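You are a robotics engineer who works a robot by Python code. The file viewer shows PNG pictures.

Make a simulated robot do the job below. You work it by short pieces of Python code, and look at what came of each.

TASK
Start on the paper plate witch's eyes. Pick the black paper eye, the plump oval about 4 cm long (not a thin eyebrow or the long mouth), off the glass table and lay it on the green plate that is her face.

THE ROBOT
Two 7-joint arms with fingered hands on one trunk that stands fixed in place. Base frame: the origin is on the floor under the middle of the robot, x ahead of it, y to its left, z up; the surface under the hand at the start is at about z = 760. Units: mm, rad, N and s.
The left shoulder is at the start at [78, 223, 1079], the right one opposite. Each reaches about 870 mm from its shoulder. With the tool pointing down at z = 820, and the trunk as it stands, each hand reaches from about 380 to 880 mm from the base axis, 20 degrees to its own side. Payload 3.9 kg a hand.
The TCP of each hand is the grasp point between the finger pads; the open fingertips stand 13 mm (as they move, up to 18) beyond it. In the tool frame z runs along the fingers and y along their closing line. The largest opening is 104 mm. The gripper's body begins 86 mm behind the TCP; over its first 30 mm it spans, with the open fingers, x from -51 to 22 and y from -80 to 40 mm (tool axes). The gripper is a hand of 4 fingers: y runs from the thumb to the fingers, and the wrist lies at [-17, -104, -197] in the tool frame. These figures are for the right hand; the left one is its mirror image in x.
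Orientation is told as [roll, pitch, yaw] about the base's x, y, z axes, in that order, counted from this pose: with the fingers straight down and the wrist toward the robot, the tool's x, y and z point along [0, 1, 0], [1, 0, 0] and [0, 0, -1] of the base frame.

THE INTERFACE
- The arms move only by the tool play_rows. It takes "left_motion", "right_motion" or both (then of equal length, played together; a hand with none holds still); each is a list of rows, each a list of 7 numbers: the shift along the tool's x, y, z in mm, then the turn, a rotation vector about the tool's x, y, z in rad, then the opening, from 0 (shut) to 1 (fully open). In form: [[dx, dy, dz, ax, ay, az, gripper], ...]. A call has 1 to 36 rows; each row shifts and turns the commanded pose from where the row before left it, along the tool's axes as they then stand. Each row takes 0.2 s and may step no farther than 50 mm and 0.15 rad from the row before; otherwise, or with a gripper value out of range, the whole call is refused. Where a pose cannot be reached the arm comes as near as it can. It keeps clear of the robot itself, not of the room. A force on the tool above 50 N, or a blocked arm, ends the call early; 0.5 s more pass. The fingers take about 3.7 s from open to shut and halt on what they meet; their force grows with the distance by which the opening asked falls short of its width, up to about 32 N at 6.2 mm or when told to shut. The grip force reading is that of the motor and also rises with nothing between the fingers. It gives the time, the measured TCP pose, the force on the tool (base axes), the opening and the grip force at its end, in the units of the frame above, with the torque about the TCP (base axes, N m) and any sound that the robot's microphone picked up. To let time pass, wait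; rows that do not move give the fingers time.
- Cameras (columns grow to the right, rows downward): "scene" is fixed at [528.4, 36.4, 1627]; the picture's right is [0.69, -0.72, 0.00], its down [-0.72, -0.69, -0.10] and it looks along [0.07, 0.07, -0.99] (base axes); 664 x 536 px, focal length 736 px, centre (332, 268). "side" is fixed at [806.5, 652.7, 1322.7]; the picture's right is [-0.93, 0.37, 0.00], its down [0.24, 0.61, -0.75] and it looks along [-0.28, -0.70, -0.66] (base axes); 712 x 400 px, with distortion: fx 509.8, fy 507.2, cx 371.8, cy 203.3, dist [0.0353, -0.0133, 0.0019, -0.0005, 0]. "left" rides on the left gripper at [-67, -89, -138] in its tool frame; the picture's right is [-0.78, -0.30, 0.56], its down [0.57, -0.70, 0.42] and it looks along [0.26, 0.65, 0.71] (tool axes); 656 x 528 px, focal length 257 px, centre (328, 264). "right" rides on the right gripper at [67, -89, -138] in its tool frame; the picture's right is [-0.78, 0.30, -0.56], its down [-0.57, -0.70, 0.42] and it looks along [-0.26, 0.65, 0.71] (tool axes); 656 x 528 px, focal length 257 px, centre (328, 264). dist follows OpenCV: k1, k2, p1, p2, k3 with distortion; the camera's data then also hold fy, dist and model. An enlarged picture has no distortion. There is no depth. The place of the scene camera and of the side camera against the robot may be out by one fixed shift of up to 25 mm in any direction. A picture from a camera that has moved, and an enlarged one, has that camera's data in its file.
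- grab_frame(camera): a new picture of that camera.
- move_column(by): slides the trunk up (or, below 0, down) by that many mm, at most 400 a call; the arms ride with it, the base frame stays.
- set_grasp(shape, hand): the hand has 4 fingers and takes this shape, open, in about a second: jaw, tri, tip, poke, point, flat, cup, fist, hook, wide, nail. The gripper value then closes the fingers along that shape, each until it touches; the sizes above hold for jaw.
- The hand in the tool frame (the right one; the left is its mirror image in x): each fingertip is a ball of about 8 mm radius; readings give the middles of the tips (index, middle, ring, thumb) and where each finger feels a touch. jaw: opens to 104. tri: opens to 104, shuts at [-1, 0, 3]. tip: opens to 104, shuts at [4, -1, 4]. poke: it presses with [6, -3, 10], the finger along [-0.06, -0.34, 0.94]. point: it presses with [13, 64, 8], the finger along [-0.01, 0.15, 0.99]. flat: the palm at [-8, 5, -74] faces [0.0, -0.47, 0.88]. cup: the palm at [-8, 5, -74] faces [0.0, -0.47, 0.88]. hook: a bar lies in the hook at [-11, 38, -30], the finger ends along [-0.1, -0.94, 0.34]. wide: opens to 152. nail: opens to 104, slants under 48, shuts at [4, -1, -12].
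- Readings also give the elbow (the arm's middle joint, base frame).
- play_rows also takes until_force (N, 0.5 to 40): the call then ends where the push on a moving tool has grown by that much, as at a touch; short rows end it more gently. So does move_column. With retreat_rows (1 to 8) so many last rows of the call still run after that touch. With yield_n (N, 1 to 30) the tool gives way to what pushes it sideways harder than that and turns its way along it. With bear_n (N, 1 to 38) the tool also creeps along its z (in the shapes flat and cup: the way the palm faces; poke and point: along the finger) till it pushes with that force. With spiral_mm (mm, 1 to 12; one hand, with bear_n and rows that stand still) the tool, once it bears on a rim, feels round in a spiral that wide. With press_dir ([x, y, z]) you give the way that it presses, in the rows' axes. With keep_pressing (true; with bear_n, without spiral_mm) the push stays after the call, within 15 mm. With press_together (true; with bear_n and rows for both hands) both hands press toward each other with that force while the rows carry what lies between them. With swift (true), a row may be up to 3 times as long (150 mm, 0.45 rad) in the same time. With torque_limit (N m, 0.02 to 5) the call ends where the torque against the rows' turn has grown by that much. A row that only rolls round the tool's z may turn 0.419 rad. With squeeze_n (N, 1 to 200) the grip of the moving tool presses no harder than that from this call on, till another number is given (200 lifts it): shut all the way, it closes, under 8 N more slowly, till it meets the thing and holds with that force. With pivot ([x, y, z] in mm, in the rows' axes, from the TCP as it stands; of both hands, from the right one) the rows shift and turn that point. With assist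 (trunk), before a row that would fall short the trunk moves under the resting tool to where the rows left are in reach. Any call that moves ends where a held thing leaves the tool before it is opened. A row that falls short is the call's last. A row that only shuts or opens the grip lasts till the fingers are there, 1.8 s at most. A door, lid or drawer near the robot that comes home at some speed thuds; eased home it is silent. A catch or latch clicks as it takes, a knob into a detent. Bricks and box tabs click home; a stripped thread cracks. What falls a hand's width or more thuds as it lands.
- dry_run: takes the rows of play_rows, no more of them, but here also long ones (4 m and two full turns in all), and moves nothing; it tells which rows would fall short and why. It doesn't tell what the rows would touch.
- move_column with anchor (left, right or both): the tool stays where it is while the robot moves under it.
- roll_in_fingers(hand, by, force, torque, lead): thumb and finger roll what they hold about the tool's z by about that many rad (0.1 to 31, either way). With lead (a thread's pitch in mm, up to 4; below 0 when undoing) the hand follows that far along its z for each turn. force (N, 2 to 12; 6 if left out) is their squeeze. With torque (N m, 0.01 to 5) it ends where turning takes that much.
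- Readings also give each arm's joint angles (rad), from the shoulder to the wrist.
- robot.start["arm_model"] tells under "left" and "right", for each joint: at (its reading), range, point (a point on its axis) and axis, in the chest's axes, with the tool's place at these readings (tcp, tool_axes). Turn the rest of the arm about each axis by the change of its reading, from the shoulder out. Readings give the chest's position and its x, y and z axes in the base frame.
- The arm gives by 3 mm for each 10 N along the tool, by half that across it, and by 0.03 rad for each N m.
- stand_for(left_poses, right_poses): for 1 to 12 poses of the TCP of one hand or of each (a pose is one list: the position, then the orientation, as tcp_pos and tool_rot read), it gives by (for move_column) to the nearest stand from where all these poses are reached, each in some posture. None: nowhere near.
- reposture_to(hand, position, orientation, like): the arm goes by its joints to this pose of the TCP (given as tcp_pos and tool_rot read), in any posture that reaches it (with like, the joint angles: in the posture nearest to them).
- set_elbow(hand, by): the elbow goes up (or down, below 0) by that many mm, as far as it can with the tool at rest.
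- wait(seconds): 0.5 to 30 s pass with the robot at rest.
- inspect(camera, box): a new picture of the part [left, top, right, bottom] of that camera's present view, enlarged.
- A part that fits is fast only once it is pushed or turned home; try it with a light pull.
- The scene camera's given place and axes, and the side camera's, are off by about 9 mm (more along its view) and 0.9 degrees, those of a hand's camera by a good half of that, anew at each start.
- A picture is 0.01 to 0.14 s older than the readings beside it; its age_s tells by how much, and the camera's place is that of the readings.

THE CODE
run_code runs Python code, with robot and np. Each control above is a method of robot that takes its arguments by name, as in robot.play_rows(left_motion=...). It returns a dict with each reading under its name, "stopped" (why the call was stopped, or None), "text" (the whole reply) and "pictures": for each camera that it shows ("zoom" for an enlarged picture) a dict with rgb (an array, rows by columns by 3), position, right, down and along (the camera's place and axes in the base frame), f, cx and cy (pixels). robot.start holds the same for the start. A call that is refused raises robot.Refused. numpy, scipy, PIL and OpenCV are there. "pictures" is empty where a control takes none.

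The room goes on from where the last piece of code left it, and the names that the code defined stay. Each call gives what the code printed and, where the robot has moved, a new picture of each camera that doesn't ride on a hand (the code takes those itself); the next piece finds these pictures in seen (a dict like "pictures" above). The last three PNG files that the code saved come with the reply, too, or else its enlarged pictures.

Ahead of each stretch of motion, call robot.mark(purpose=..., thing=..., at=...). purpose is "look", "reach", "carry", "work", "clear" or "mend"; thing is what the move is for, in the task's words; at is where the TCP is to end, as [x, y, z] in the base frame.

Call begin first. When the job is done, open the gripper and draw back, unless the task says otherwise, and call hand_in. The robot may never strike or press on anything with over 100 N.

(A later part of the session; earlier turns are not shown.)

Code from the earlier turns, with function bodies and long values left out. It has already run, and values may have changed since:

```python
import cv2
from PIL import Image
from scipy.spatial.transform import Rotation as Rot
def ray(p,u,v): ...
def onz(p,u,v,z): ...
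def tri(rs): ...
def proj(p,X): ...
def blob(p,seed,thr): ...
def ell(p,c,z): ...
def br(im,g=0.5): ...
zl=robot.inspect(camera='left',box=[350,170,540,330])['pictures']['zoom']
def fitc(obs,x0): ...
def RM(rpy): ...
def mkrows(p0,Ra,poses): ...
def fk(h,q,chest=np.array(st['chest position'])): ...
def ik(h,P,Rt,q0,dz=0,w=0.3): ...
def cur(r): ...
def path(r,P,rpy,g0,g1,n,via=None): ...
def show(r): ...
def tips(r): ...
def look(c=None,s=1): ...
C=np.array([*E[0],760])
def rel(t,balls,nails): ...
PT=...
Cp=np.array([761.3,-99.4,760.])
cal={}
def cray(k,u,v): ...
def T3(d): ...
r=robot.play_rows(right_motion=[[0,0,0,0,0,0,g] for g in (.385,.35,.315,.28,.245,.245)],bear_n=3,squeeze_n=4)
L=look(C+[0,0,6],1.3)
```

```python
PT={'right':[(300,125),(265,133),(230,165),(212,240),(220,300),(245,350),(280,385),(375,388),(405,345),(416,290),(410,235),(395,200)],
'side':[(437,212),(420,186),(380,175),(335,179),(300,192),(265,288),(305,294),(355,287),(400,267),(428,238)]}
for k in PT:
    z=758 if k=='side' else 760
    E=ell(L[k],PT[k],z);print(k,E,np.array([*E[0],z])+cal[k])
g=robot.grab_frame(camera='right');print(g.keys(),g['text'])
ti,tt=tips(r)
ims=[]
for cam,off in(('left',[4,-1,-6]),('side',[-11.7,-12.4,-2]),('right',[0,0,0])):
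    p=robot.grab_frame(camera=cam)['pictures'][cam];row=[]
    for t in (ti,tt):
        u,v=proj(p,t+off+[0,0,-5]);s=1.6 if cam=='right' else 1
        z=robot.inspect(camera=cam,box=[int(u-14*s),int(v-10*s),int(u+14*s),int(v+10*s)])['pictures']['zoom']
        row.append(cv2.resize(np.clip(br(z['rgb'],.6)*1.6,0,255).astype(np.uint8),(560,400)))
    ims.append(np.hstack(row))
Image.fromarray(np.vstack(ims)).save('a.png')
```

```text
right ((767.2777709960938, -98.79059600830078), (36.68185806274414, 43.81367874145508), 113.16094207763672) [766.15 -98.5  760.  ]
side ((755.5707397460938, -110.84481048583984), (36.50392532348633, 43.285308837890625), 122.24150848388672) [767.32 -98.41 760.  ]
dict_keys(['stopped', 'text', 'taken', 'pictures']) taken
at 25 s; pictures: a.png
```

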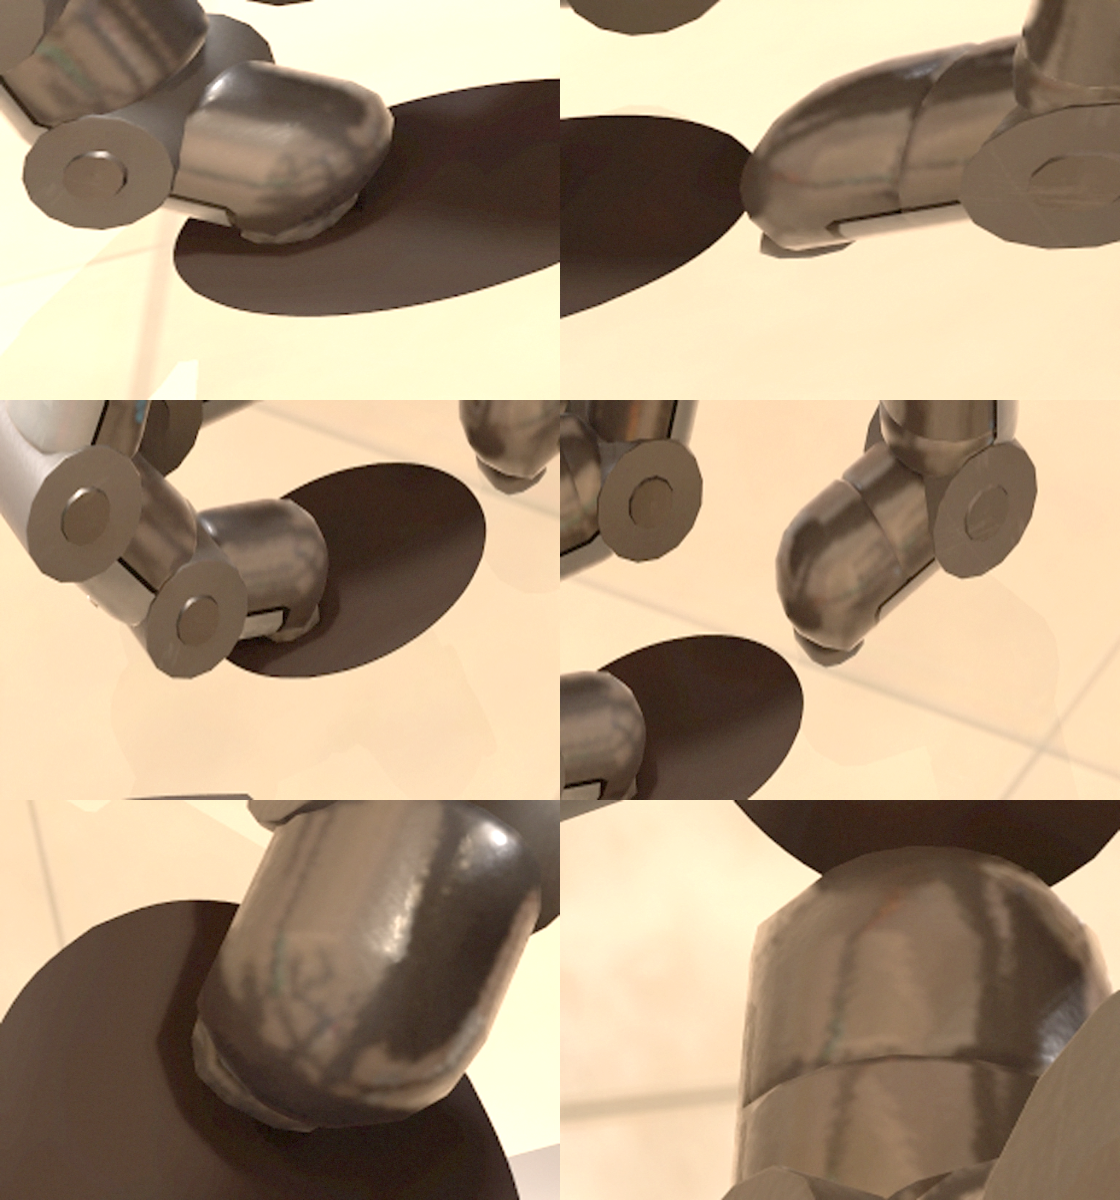

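```python
p0=cur(r)[0];P=p0+[8.7,.6,.8];rpy=[.016,-.008,.197]
robot.mark(purpose='mend',thing='black paper eye',at=[float(x) for x in P])
rows=path(r,P,rpy,.26,.4,8,via=[p0+[0,0,6],P+[0,0,5]])
for i,w in enumerate(rows): w[6]=[.26,.33,.4][min(i,2)]
r=robot.play_rows(right_motion=rows);show(r)
C=np.array([766.8,-98.5,760])
print(tips(r));L=look(C+[0,0,6],1.3)
```

```text
time: 27.3
right_tcp_pos: [769.9, -103.8, 755.9]
right_tool_rot: [0.019, -0.005, 0.198]
right_ft_force: [-0.3, 0.0, 0.1]
right_torque: [0.04, 0.0, 0.02]
right_gripper_width: 41.5
right_finger_force: 0.1
right_shape: nail
right_fingertips: [[10.3, 26.5, -11.7], [-11.2, -3.8, -46.0], [-30.3, -6.9, -53.8], [0.5, -30.6, -12.2]]
right_touch: [[13.9, 23.1, -3.9], -, -, -]
right_joint angles: [1.138, 0.483, -0.85, 0.661, -2.1, 0.84, -3.002]
right_elbow: [359.8, -278.5, 999.8]
right joints allow a turn about the tool's z of: [0.873, 0.0]
trunk travel left (down, up): [-529.0, 411.0]
(array([793.84, -88.72, 767.93]), array([ 739.79, -109.57,  767.95]))
at 27 s; pictures: scene, side, a.png, b.png, c.png
```

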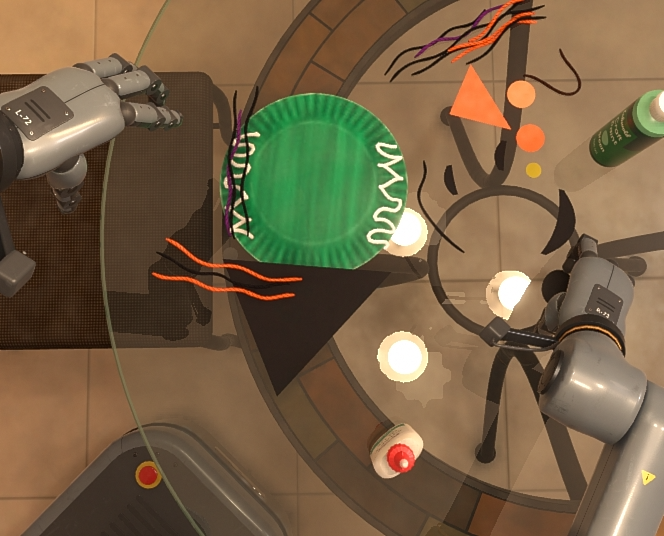

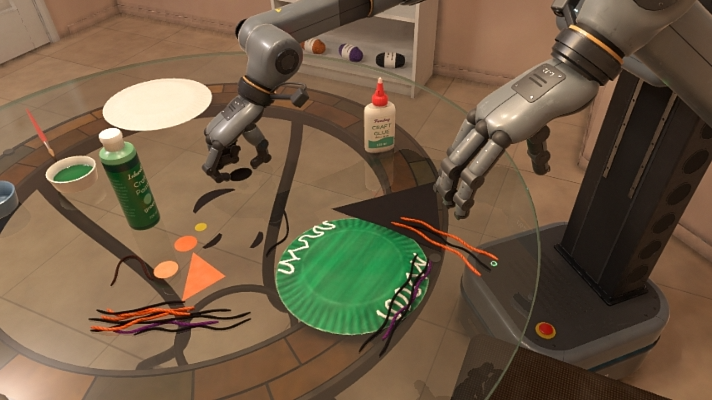

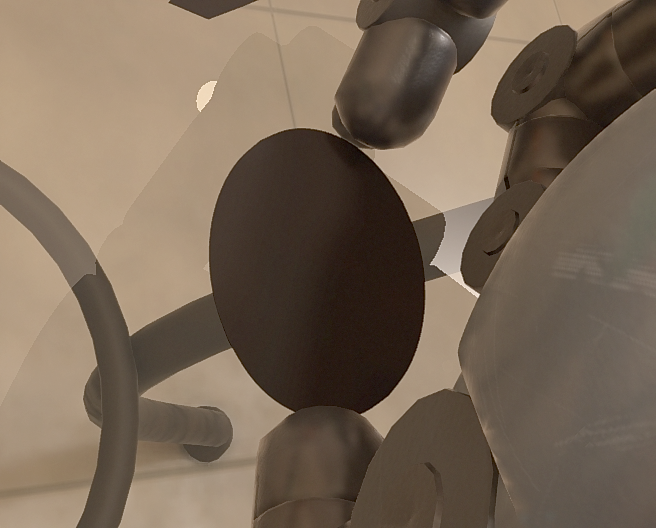

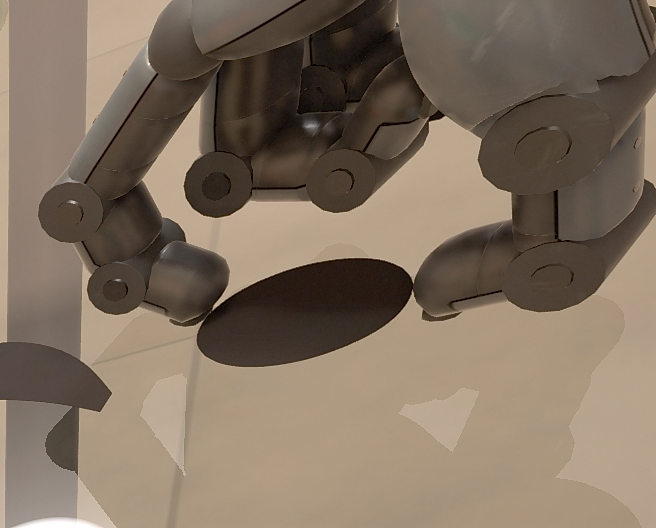

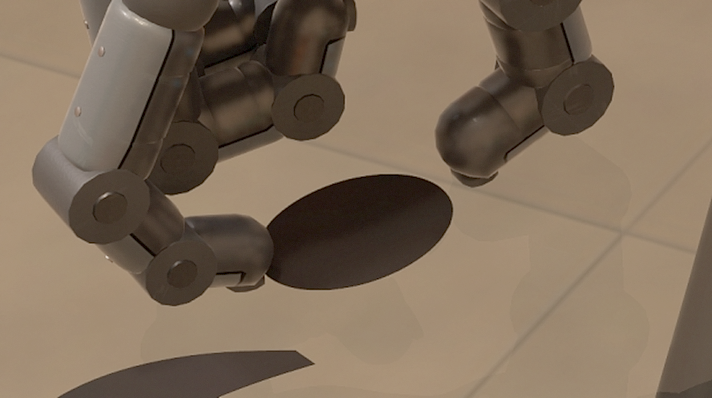

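```python
robot.mark(purpose='reach',thing='black paper eye',at=[770,-104,755])
r=robot.play_rows(right_motion=[[0,0,0,0,0,0,.4]]*4,bear_n=4,keep_pressing=True);show(r)
```

```text
time: 28.5
right_tcp_pos: [769.9, -103.5, 755.8]
right_tool_rot: [0.021, -0.005, 0.198]
right_ft_force: [-0.6, 0.0, 3.0]
right_mean force: [-0.25, -0.42, 3.33]
right_still pressing with: 4
right_torque: [0.0, 0.04, -0.04]
right_gripper_width: 41.8
right_finger_force: 0.2
right_shape: nail
right_fingertips: [[10.5, 27.3, -12.4], [-11.2, -3.8, -46.0], [-30.3, -6.9, -53.8], [0.2, -30.0, -12.4]]
right_touch: [[12.1, 23.1, -3.6], -, -, [3.5, -25.8, -4.7]]
right_joint angles: [1.138, 0.48, -0.85, 0.654, -2.098, 0.836, -3.005]
right_elbow: [359.9, -276.5, 998.4]
right joints allow a turn about the tool's z of: [0.873, 0.0]
trunk travel left (down, up): [-529.0, 411.0]
at 29 s; pictures: scene, side
```

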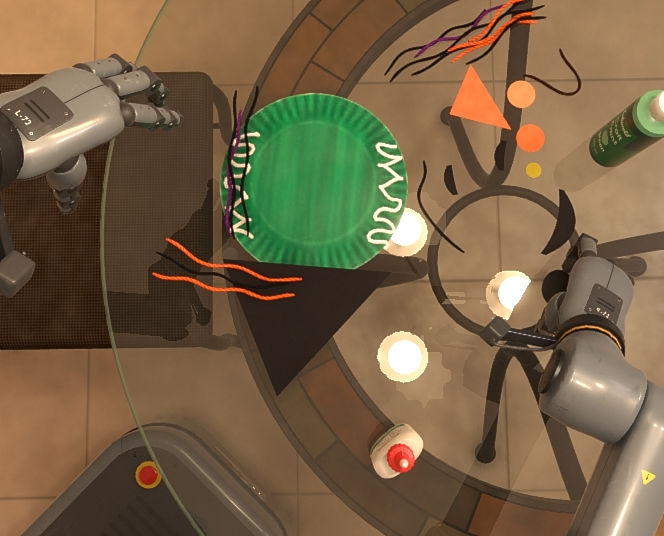

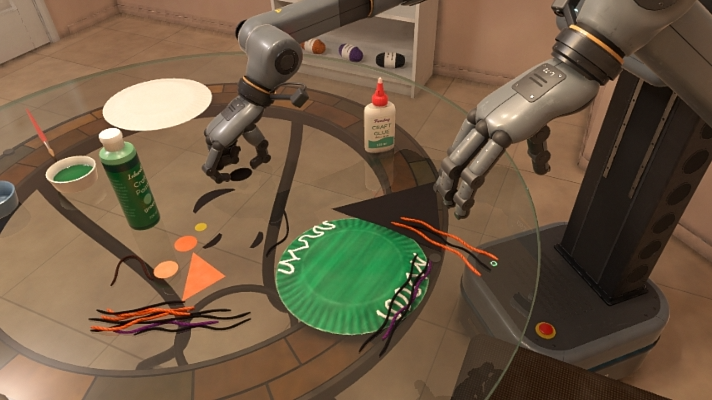

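```python
r=robot.play_rows(right_motion=[[0,0,0,0,0,0,g] for g in (.32,.32,.32,.32)],bear_n=4,squeeze_n=1.5);show(r)
print(tips(r));L=look(C+[0,0,6],1.3)
```

```text
time: 29.6
right_tcp_pos: [770.2, -103.4, 755.4]
right_tool_rot: [0.021, -0.005, 0.198]
right_ft_force: [-0.8, -0.6, 2.6]
right_mean force: [0.15, 0.15, 3.4]
right_torque: [0.01, 0.04, -0.02]
right_gripper_width: 36.7
right_finger_force: 1.7
right_shape: nail
right_fingertips: [[8.4, 23.5, -12.1], [-10.8, -4.0, -48.2], [-29.7, -5.7, -55.3], [0.8, -25.9, -14.0]]
right_touch: [[12.0, 19.2, -4.7], -, -, [1.4, -26.1, -5.1]]
right_joint angles: [1.138, 0.478, -0.85, 0.651, -2.096, 0.834, -3.007]
right_elbow: [359.9, -276.5, 998.4]
right joints allow a turn about the tool's z of: [0.873, 0.0]
trunk travel left (down, up): [-529.0, 411.0]
(array([791.58, -90.8 , 767.79]), array([ 744.64, -108.01,  769.28]))
at 30 s; pictures: scene, side, a.png, b.png, c.png
```

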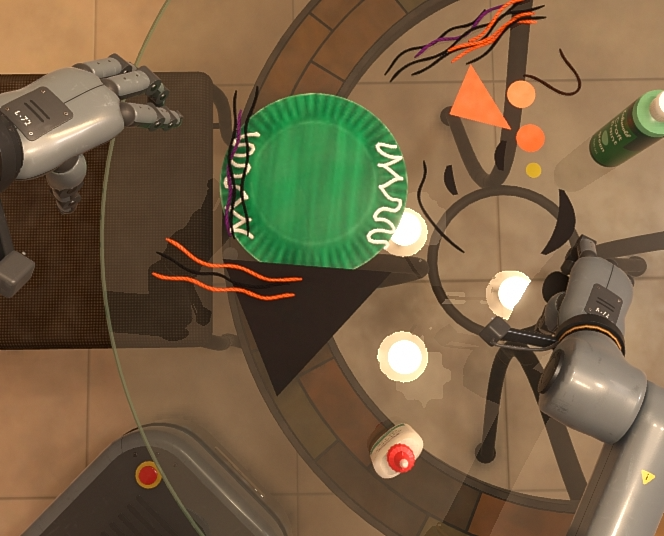

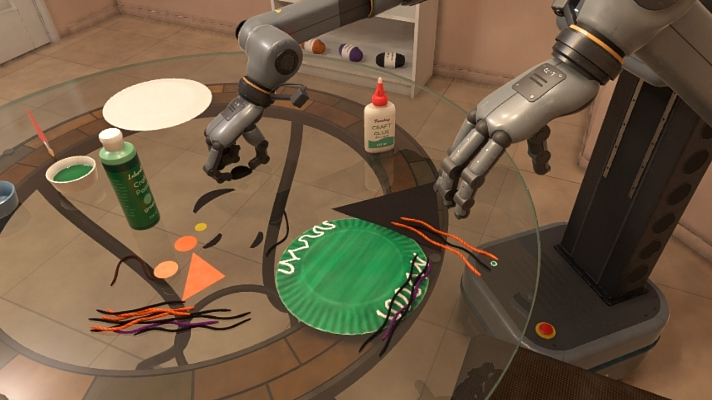

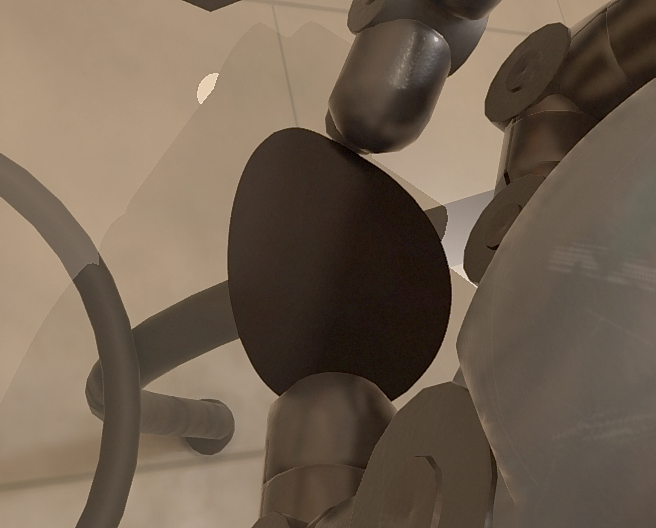

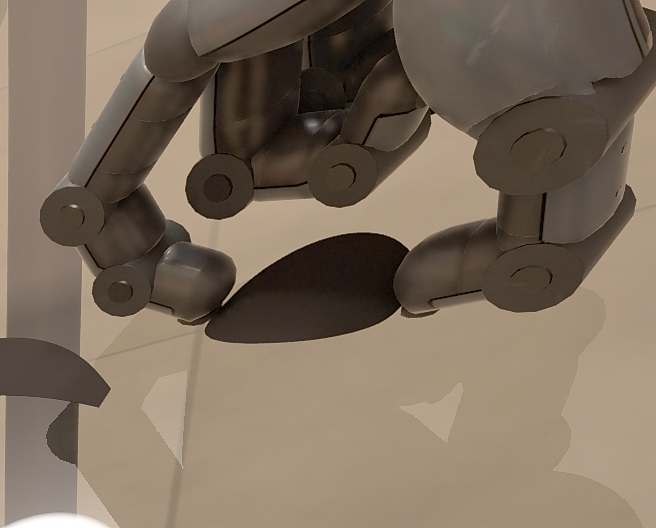

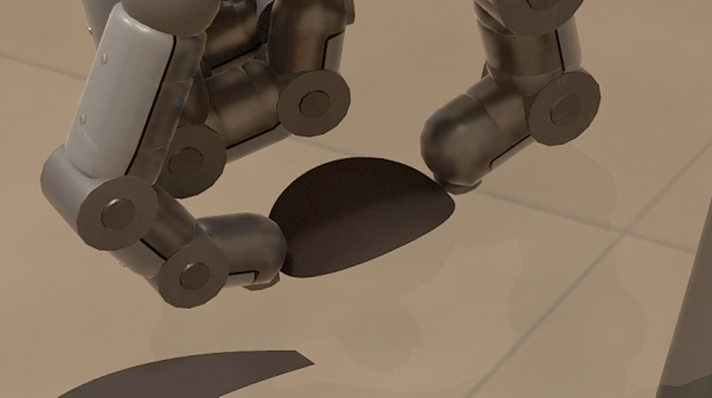

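```python
r=robot.play_rows(right_motion=[[0,0,0,0,0,0,g] for g in (.25,.25,.25)],bear_n=3,squeeze_n=3);show(r)
print(tips(r));L=look(C+[0,0,6],1.3)
```

```text
time: 30.7
right_tcp_pos: [771.1, -104.8, 755.4]
right_tool_rot: [0.021, -0.007, 0.198]
right_ft_force: [-0.9, 0.7, 3.8]
right_mean force: [-0.17, 0.02, 3.02]
right_torque: [0.01, 0.0, 0.02]
right_gripper_width: 31.6
right_finger_force: 2.6
right_shape: nail
right_fingertips: [[9.4, 21.3, -12.5], [-11.1, -3.6, -51.1], [-29.7, -6.1, -58.4], [0.9, -23.1, -14.0]]
right_touch: [[9.7, 21.0, -5.1], -, -, [0.9, -24.7, -4.6]]
right_joint angles: [1.136, 0.48, -0.85, 0.656, -2.098, 0.834, -3.004]
right_elbow: [357.2, -280.8, 999.5]
right joints allow a turn about the tool's z of: [0.873, 0.0]
trunk travel left (down, up): [-529.0, 411.0]
(array([790.1 , -91.67, 768.24]), array([ 748.24, -108.77,  769.25]))
at 31 s; pictures: scene, side, a.png, b.png, c.png
```

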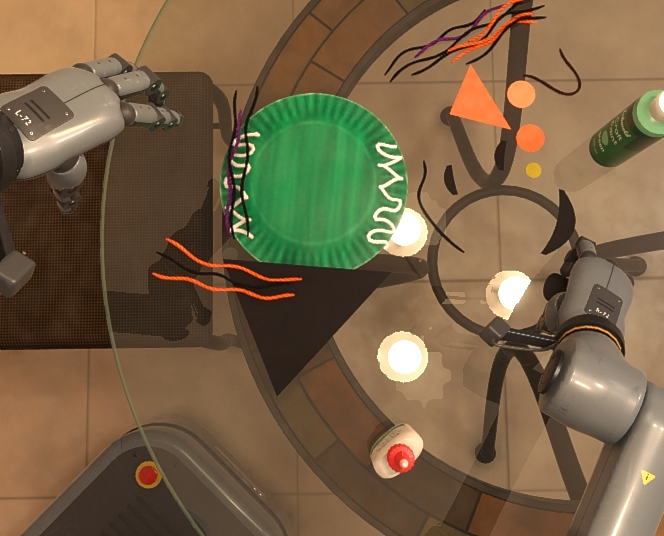

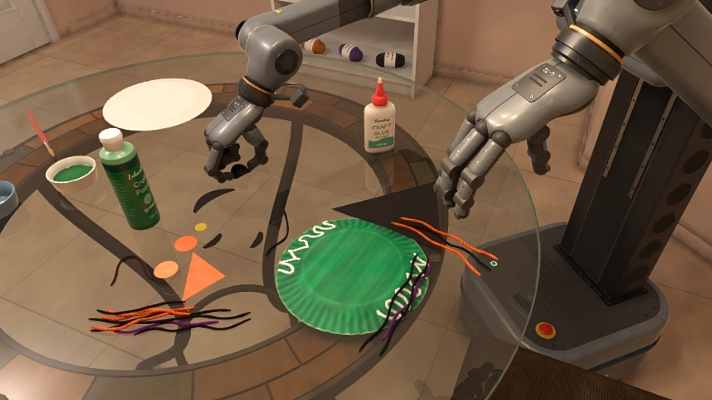

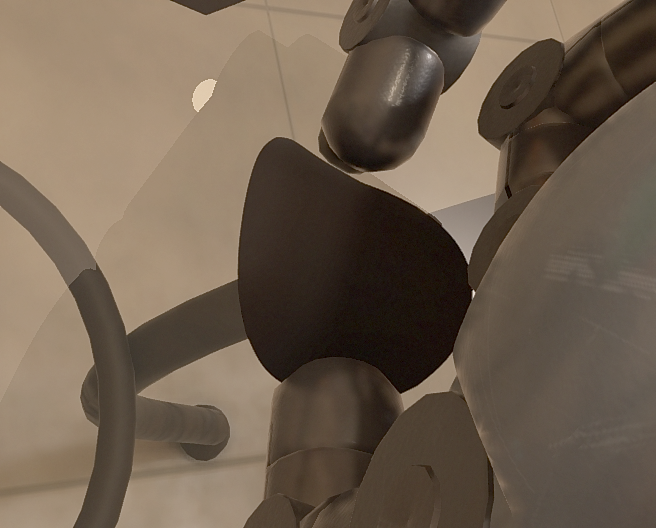

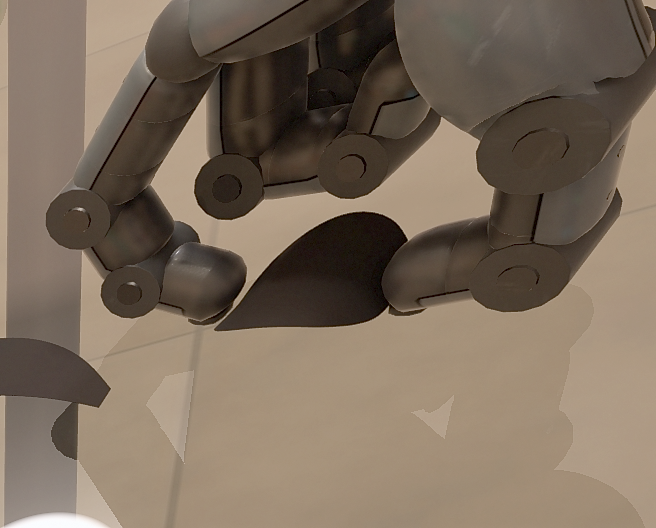

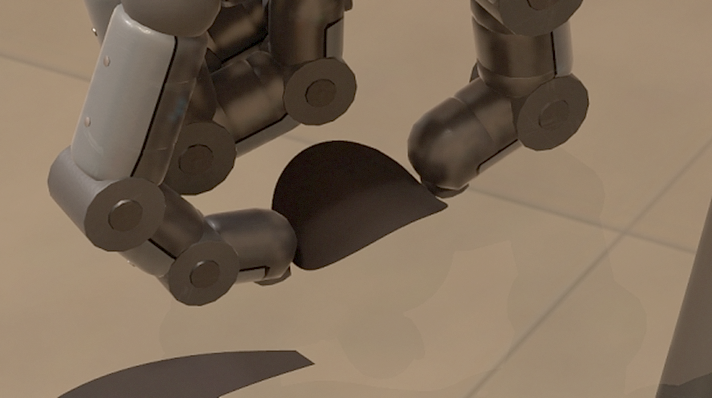

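```python
def close_up(k=1.5):
    ti,tt=tips(r);ims=[]
    for cam,off in(('left',[4,-1,-6]),('side',[-11.7,-12.4,-2]),('right',[0,0,0])):
        p=robot.grab_frame(camera=cam)['pictures'][cam];row=[]
        for t in (ti*.8+tt*.2,tt*.8+ti*.2):
            u,v=proj(p,t+off+[0,0,-5]);s=1.6 if cam=='right' else 1
            z=robot.inspect(camera=cam,box=[int(u-14*s),int(v-10*s),int(u+14*s),int(v+10*s)])['pictures']['zoom']
            row.append(cv2.resize(np.clip(br(z['rgb'],.6)*k,0,255).astype(np.uint8),(560,400)))
        ims.append(np.hstack(row))
    Image.fromarray(np.vstack(ims)).save('a.png')
close_up()
z=robot.inspect(camera='scene',box=[515,230,615,330])['pictures']['zoom'];Image.fromarray(br(z['rgb'],.6)).save('b.png')
```

```text
at 31 s; pictures: a.png, b.png
```

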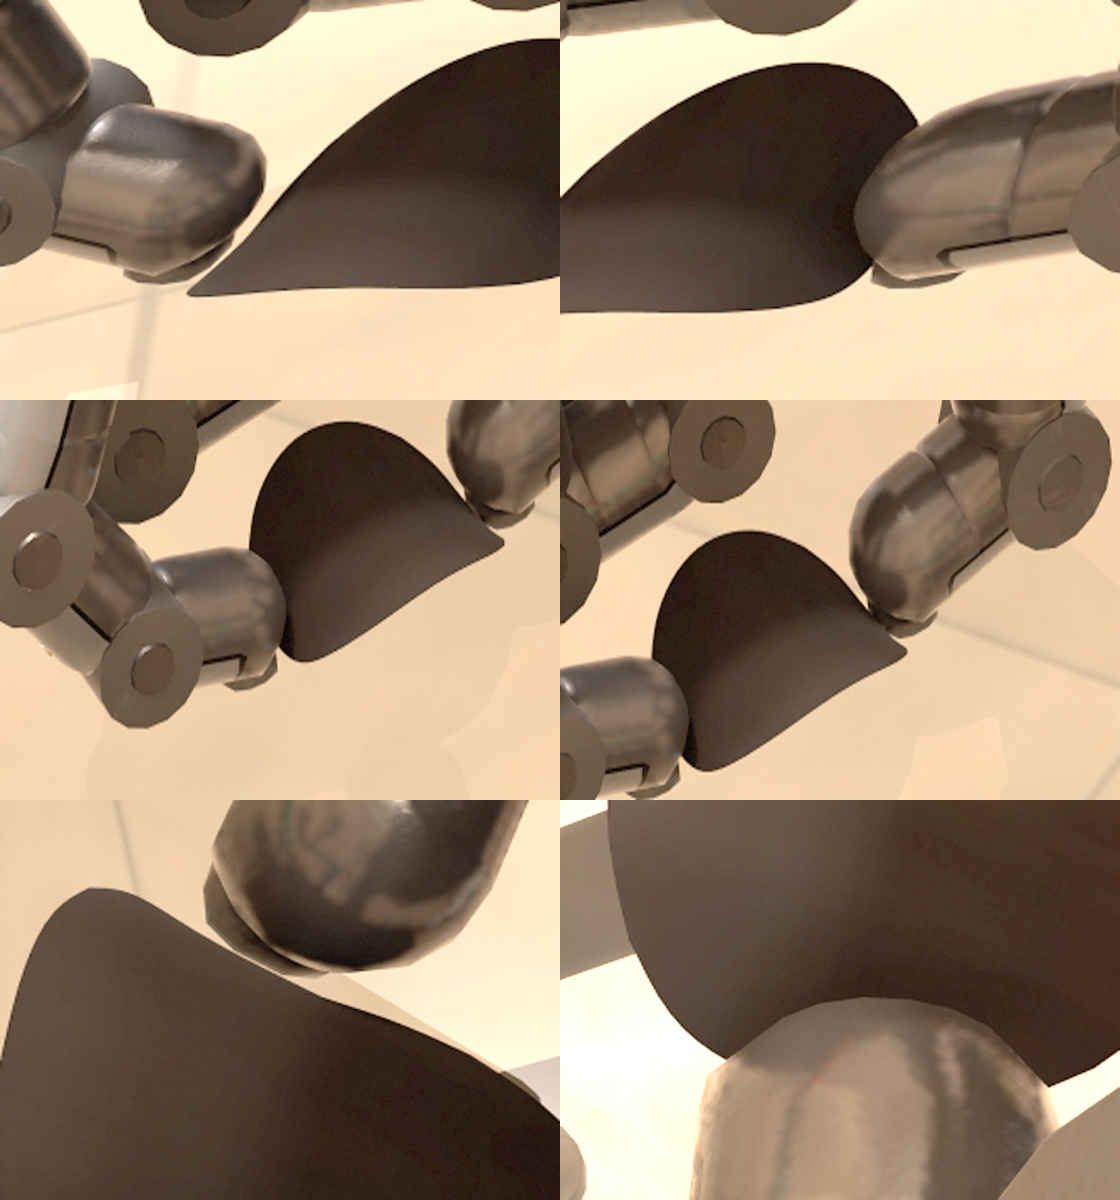

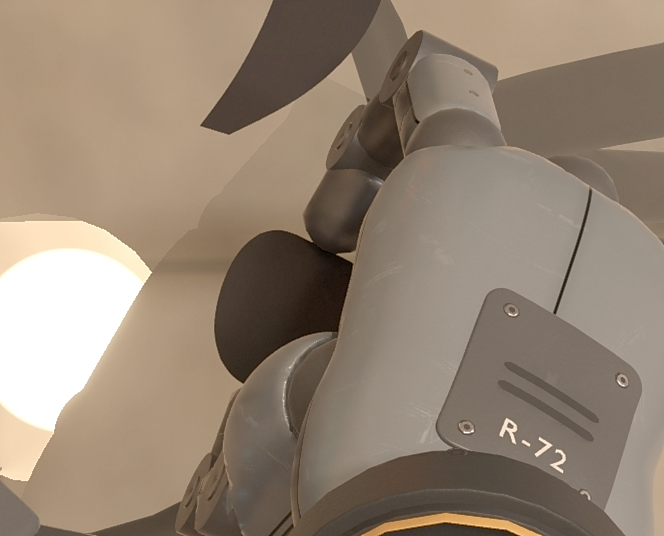

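```python
p0=cur(r)[0]
robot.mark(purpose='carry',thing='black paper eye',at=[float(p0[0]-2),float(p0[1]+1),float(p0[2]+25)])
rows=path(r,p0+[-2,1,25],r['right_tool_rot'],.25,.25,7,via=[p0+[0,0,8]])
r=robot.play_rows(right_motion=rows);show(r)
print(tips(r));L=look(C+[0,0,22],1.5)
```

```text
time: 32.6
right_tcp_pos: [768.6, -102.9, 777.6]
right_tool_rot: [0.019, -0.005, 0.198]
right_ft_force: [-0.1, 0.3, 0.0]
right_torque: [-0.01, 0.0, 0.02]
right_gripper_width: 23.5
right_finger_force: 0.6
right_shape: nail
right_fingertips: [[9.2, 19.3, -11.8], [-10.8, -3.2, -49.0], [-29.8, -5.9, -56.9], [1.4, -19.1, -14.1]]
right_joint angles: [1.157, 0.517, -0.857, 0.717, -2.096, 0.883, -2.971]
right_elbow: [358.8, -287.6, 1005.4]
right joints allow a turn about the tool's z of: [1.047, 0.0]
trunk travel left (down, up): [-529.0, 411.0]
(array([785.7 , -90.32, 789.67]), array([ 749.58, -105.56,  791.63]))
at 33 s; pictures: scene, side, a.png, b.png, c.png
```

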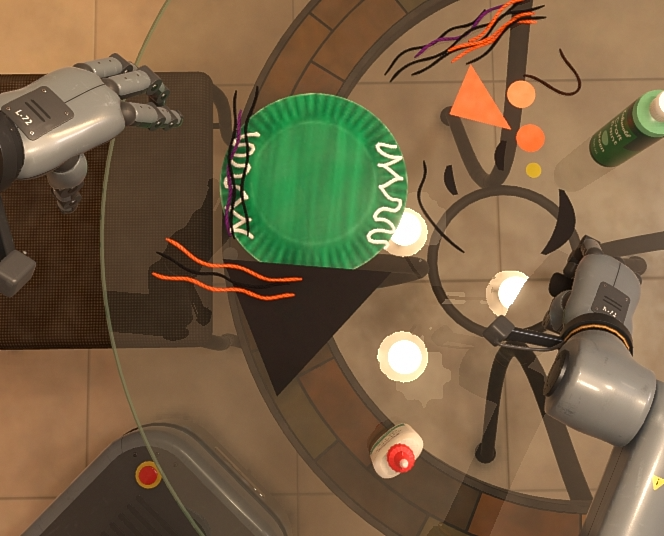

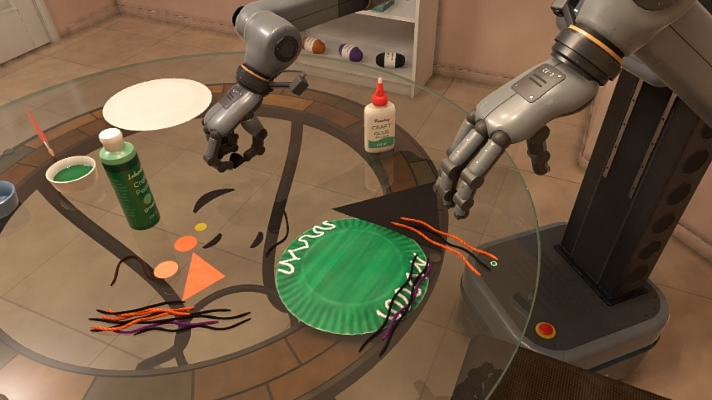

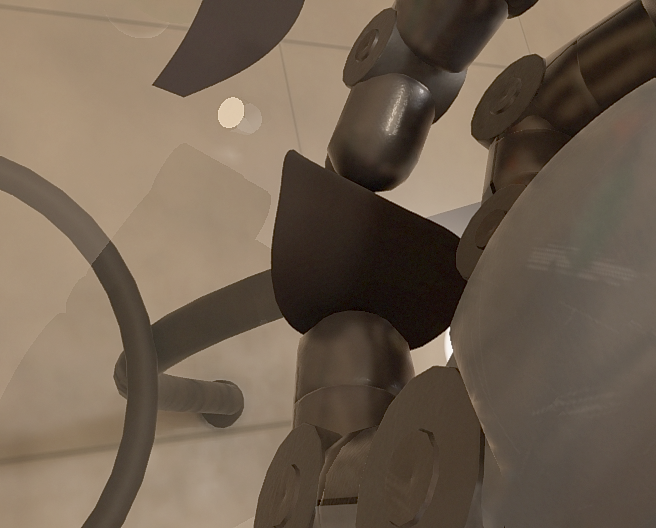

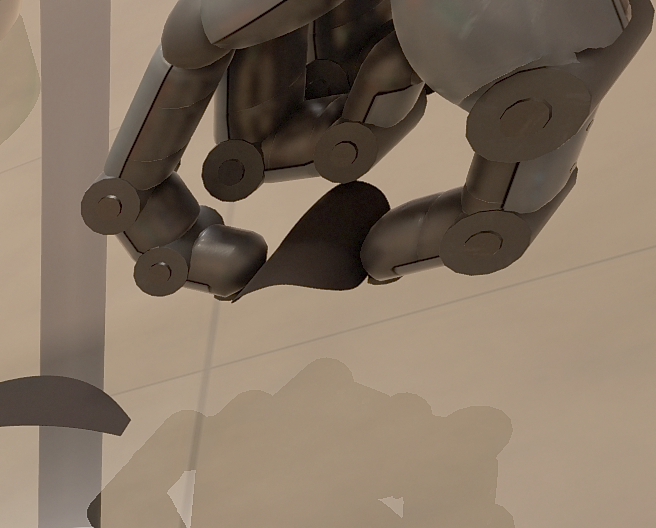

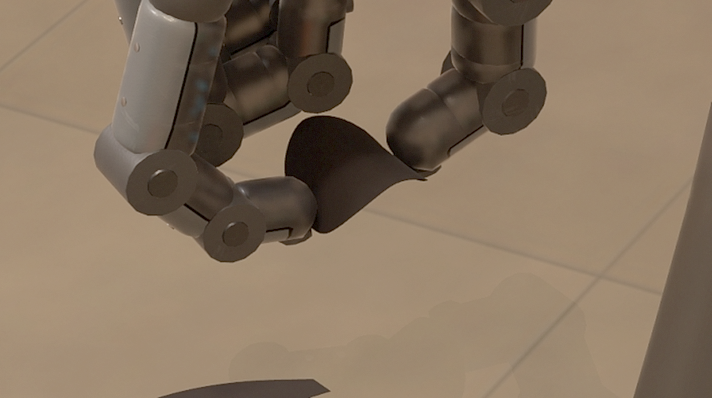

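```python
print(ell(zl,[(137,265),(180,165),(260,112),(360,97),(440,130),(478,200),(455,295),(380,358),(290,382),(180,350)],770))
E=np.array([665.5,161.5]);rpyP=[.02,-.012,.45]
T=np.array(r['right_fingertips']);mid=(T[0]+T[3])/2
PP=np.array([*E,776+8.3])-RM(rpyP)@mid;print(PP)
p0=cur(r)[0]
rows=path(r,PP+[0,0,16],rpyP,.25,.25,18,via=[p0+[-25,30,70],PP+[0,-20,85]])
print(robot.dry_run(right_motion=rows+[[0,0,20,0,0,0,.25]])['text'])
q=np.array(r['right_joint angles']);p,R=cur(r);B=np.array([505,-82,906.])
for w in rows:
    p=p+R@np.array(w[:3]);R=R@Rot.from_rotvec(w[3:6]).as_matrix()
    q,e,pts=ik('right',p,R,q)
    d=min(np.linalg.norm(pts[i]+(pts[i+1]-pts[i])*s-B) for i in (3,4,5) for s in np.linspace(0,1,20))
    print(p.round(),q,pts[3].round(),round(d))
```

```text
((661.1140747070312, 189.85076904296875), (142.12796020507812, 143.0688018798828), 92.95600128173828)
[667.74 156.99 771.25]
every row is in reach
right fingertips at the last pose, as now bent (base frame): [[681.0, 173.0, 780.0], [668.0, 144.0, 816.0], [675.0, 126.0, 824.0], [649.0, 149.0, 781.0]]
[ 768. -102.  779.] [ 1.16  0.51 -0.86  0.71 -2.09  0.88 -2.97] [ 359. -286. 1007.] 161
[766. -99. 785.] [ 1.16  0.52 -0.86  0.74 -2.1   0.89 -2.96] [ 358. -288. 1009.] 161
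[762. -93. 792.] [ 1.16  0.53 -0.86  0.77 -2.1   0.91 -2.95] [ 358. -291. 1011.] 162
[757. -84. 801.] [ 1.17  0.54 -0.86  0.81 -2.1   0.93 -2.93] [ 359. -293. 1013.] 160
[750. -69. 811.] [ 1.18  0.55 -0.87  0.86 -2.11  0.96 -2.89] [ 359. -293. 1016.] 157
[741. -50. 819.] [ 1.19  0.54 -0.88  0.91 -2.12  0.99 -2.86] [ 361. -290. 1018.] 152
[731. -26. 827.] [ 1.21  0.52 -0.89  0.94 -2.14  1.01 -2.81] [ 363. -284. 1021.] 145
[720.   2. 832.] [ 1.23  0.49 -0.91  0.97 -2.16  1.03 -2.77] [ 366. -274. 1023.] 138
[709.  31. 835.] [ 1.25  0.45 -0.92  0.98 -2.18  1.04 -2.73] [ 368. -261. 1024.] 131
[698.  60. 834.] [ 1.26  0.4  -0.93  0.97 -2.2   1.05 -2.7 ] [ 370. -246. 1025.] 125
[689.  87. 831.] [ 1.28  0.35 -0.95  0.95 -2.21  1.05 -2.68] [ 371. -230. 1025.] 120
[681. 110. 826.] [ 1.29  0.3  -0.96  0.92 -2.23  1.04 -2.67] [ 371. -214. 1024.] 115
[675. 128. 818.] [ 1.3   0.25 -0.97  0.89 -2.24  1.02 -2.67] [ 370. -201. 1022.] 109
[671. 141. 810.] [ 1.3   0.21 -0.97  0.85 -2.25  1.   -2.68] [ 369. -190. 1019.] 104
[669. 150. 801.] [ 1.3   0.19 -0.98  0.82 -2.25  0.98 -2.69] [ 367. -182. 1017.] 100
[668. 154. 794.] [ 1.3   0.17 -0.98  0.8  -2.25  0.96 -2.7 ] [ 366. -177. 1014.] 96
[668. 156. 789.] [ 1.29  0.15 -0.98  0.78 -2.25  0.95 -2.71] [ 365. -174. 1012.] 93
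[668. 157. 787.] [ 1.29  0.15 -0.98  0.78 -2.25  0.94 -2.72] [ 364. -173. 1012.] 92
at 33 s; pictures: scene, side
```

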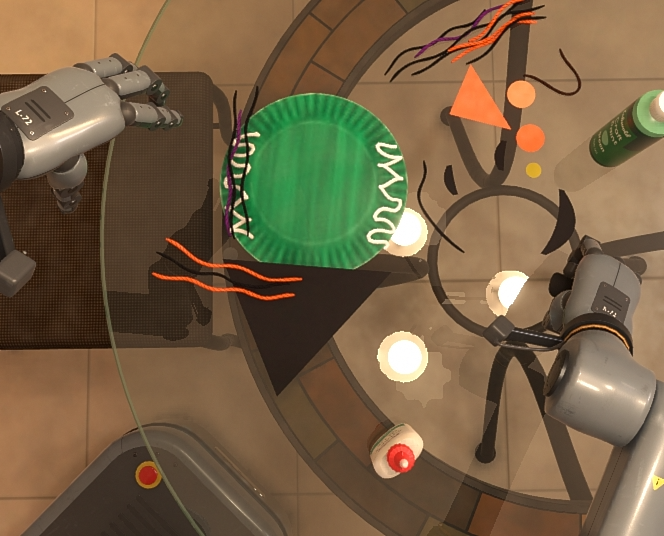

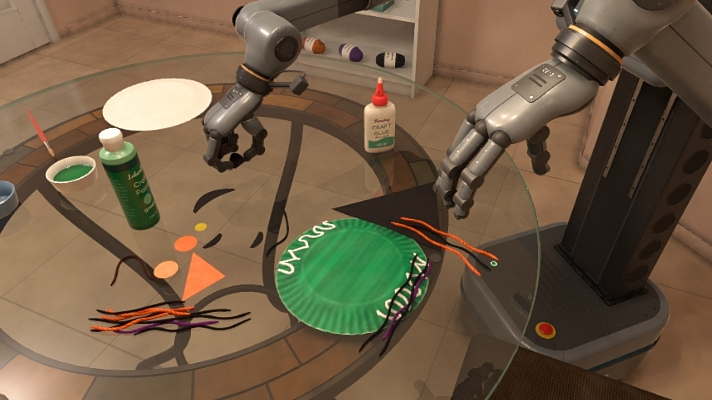

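```python
E=np.array([664.5,163.5]);rpyP=[.02,-.012,.33]
PP=np.array([*E,776+8.3])-RM(rpyP)@mid
robot.mark(purpose='carry',thing='black paper eye',at=[float(x) for x in PP])
rows=path(r,PP+[0,0,22],rpyP,.25,.25,18,via=[p0+[-25,30,70],PP+[0,-20,85]])
r=robot.play_rows(right_motion=rows);show(r)
pts=fk('right',np.array(r['right_joint angles']),np.array(r['chest position']))[2]
print(min(np.linalg.norm(pts[i]+(pts[i+1]-pts[i])*s-B) for i in (3,4,5) for s in np.linspace(0,1,20)))
print(tips(r));L=look([*E,785],2)
```

```text
time: 36.7
right_tcp_pos: [665.9, 159.0, 792.8]
right_tool_rot: [0.02, -0.012, 0.326]
right_ft_force: [0.0, -0.8, -0.3]
right_torque: [-0.01, 0.0, 0.03]
right_gripper_width: 23.3
right_finger_force: 0.4
right_shape: nail
right_fingertips: [[9.2, 19.3, -11.8], [-11.1, -4.3, -48.1], [-30.1, -7.1, -55.0], [0.7, -20.3, -13.6]]
right_joint angles: [1.325, 0.154, -1.025, 0.813, -2.307, 1.007, -2.512]
right_elbow: [364.3, -169.6, 1018.3]
right joints allow a turn about the tool's z of: [0.698, -0.175]
trunk travel left (down, up): [-529.0, 411.0]
102.80962483481478
(array([681.18, 173.62, 805.01]), array([646.38, 152.85, 806.17]))
at 37 s; pictures: scene, side, a.png, b.png, c.png
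```

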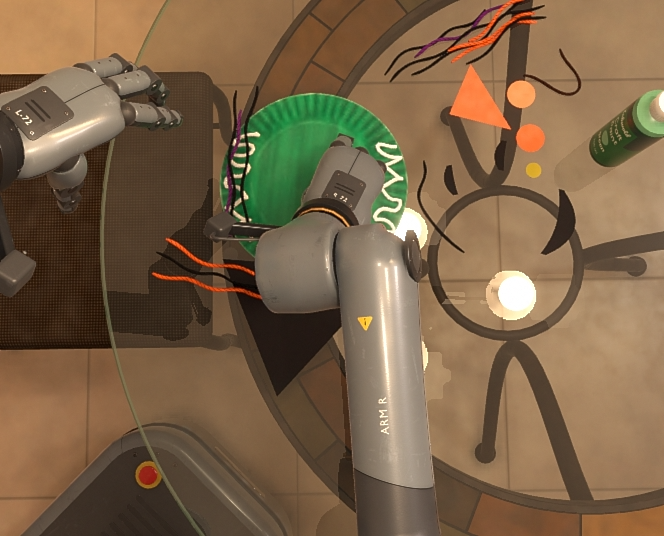

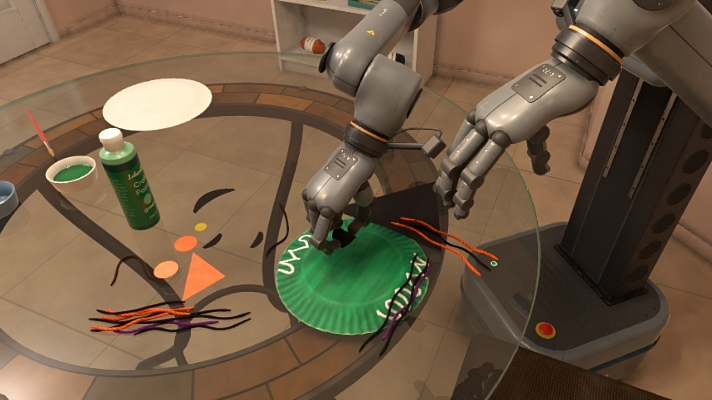

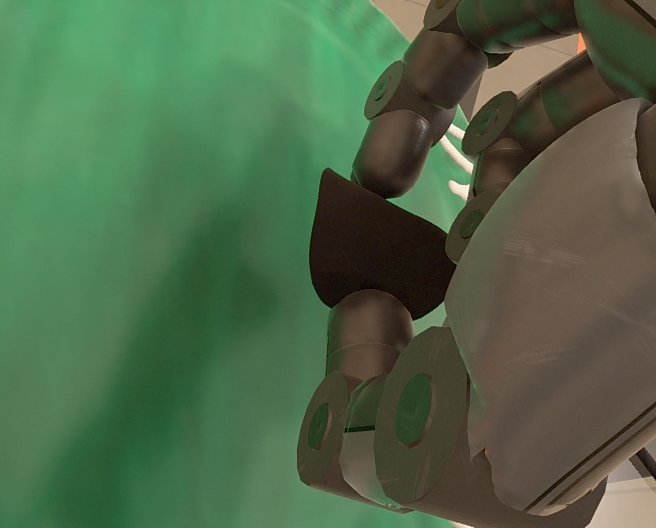

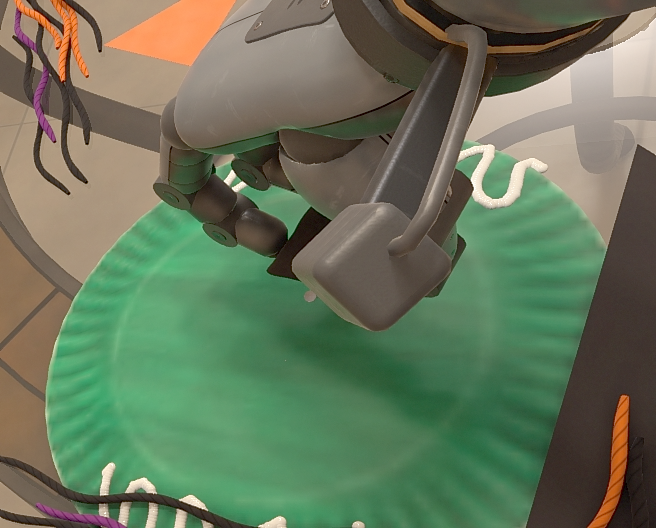

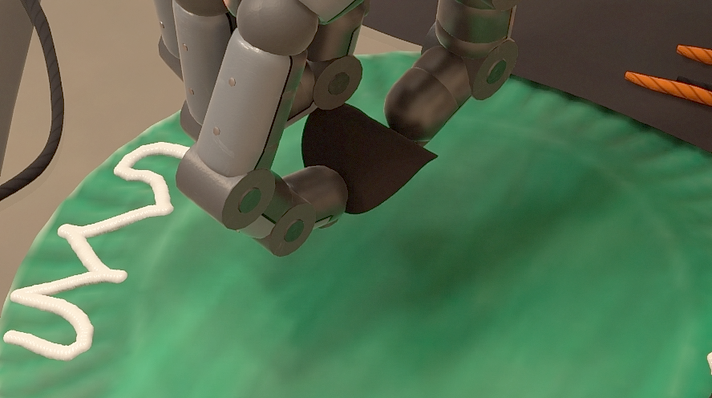

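```python
rows=path(r,PP+[0,0,5],rpyP,.25,.25,5)+[[0,0,.6,0,0,0,.25]]*18
r=robot.play_rows(right_motion=rows,until_force=1.5);show(r)
print(tips(r));L=look([*E,780],2)
```

```text
time: 41.6
right_tcp_pos: [666.2, 158.2, 767.5]
right_tool_rot: [0.02, -0.01, 0.334]
right_ft_force: [0.0, 0.4, 1.1]
right_torque: [0.0, 0.05, 0.0]
right_gripper_width: 23.6
right_finger_force: 1.0
right_shape: nail
right_fingertips: [[9.2, 19.3, -11.8], [-11.1, -4.3, -48.1], [-30.1, -7.1, -55.0], [0.7, -20.3, -13.6]]
right_touch: [-, -, -, [5.0, -16.5, -4.2]]
right_joint angles: [1.299, 0.129, -1.042, 0.766, -2.313, 0.951, -2.529]
right_elbow: [365.6, -167.2, 1010.9]
right joints allow a turn about the tool's z of: [0.698, -0.175]
trunk travel left (down, up): [-529.0, 411.0]
stopped in row 22 (right hand): the force on the tool changed by as much as was asked; the commanded pose now lies on the row's line, as far along as the tool got
(array([681.38, 172.95, 779.67]), array([646.75, 151.91, 780.91]))
at 42 s; pictures: scene, side, a.png, b.png, c.png
```

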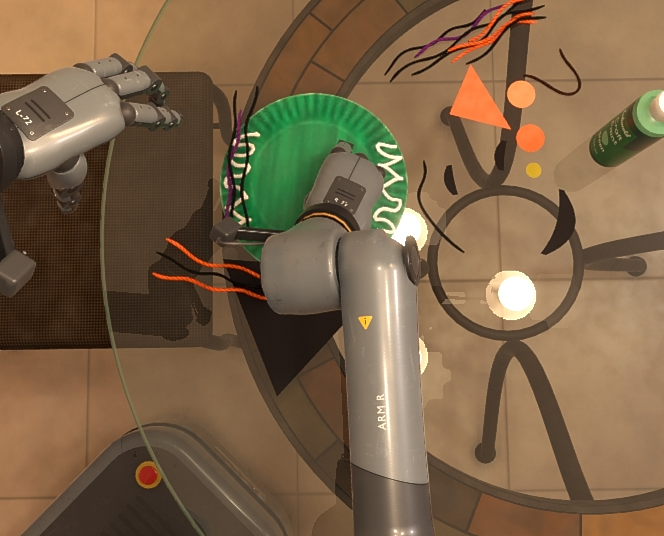

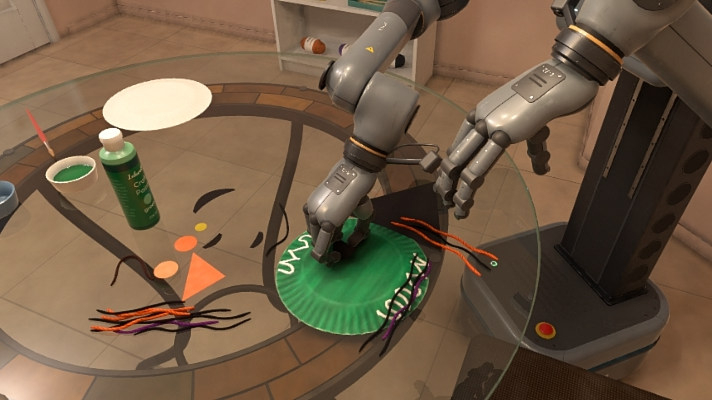

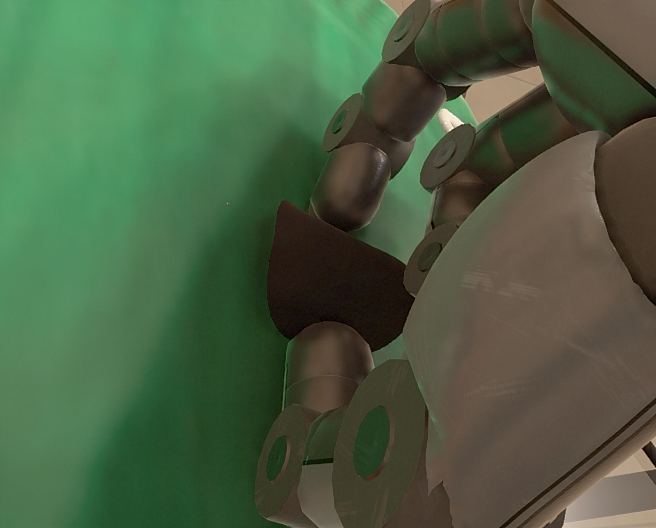

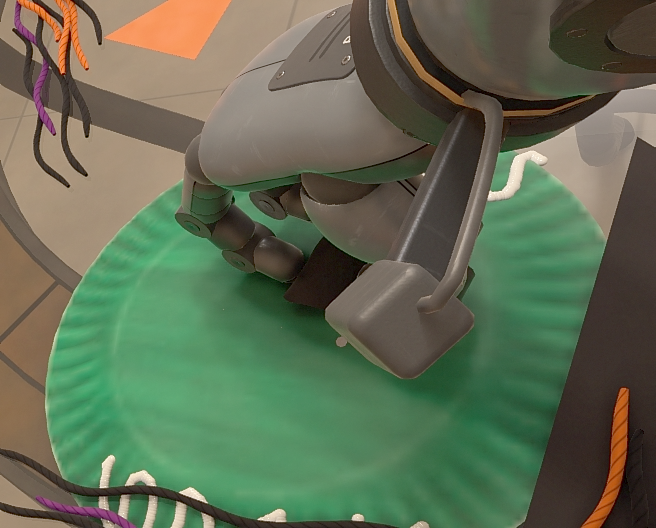

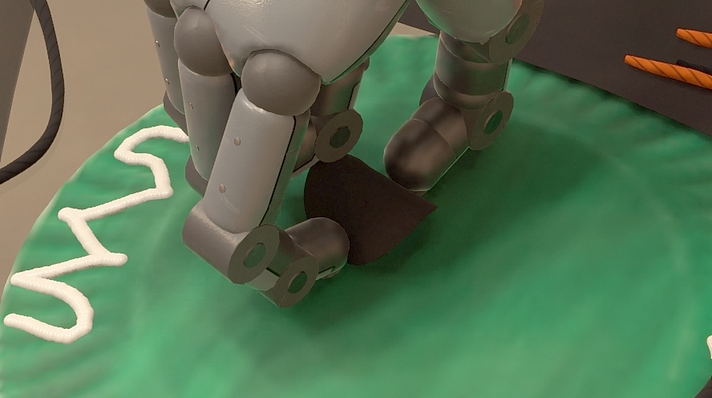

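```python
p0=cur(r)[0]
robot.mark(purpose='clear',thing='black paper eye',at=[float(p0[0]),float(p0[1]),float(p0[2]+1)])
rows=[[0,0,-.4 if i<2 else 0,0,0,0,g] for i,g in enumerate((.25,.29,.33,.37,.41,.445,.445))]
r=robot.play_rows(right_motion=rows);show(r)
print(tips(r));L=look([*E,780],2)
```

```text
time: 44.3
right_tcp_pos: [666.0, 158.1, 768.6]
right_tool_rot: [0.02, -0.012, 0.334]
right_ft_force: [0.8, 1.3, 0.4]
right_mean force: [0.09, 0.0, -0.05]
right_torque: [0.03, -0.01, 0.01]
right_gripper_width: 45.4
right_finger_force: 0.0
right_shape: nail
right_fingertips: [[10.1, 29.1, -10.4], [-9.7, -3.9, -44.6], [-30.3, -6.7, -54.4], [0.2, -32.0, -12.7]]
right_joint angles: [1.3, 0.131, -1.042, 0.768, -2.313, 0.953, -2.529]
right_elbow: [365.6, -167.2, 1010.9]
right joints allow a turn about the tool's z of: [0.698, -0.175]
trunk travel left (down, up): [-529.0, 411.0]
(array([690.13, 176.94, 779.55]), array([635.64, 147.51, 780.92]))
at 44 s; pictures: scene, side, a.png, b.png, c.png
```

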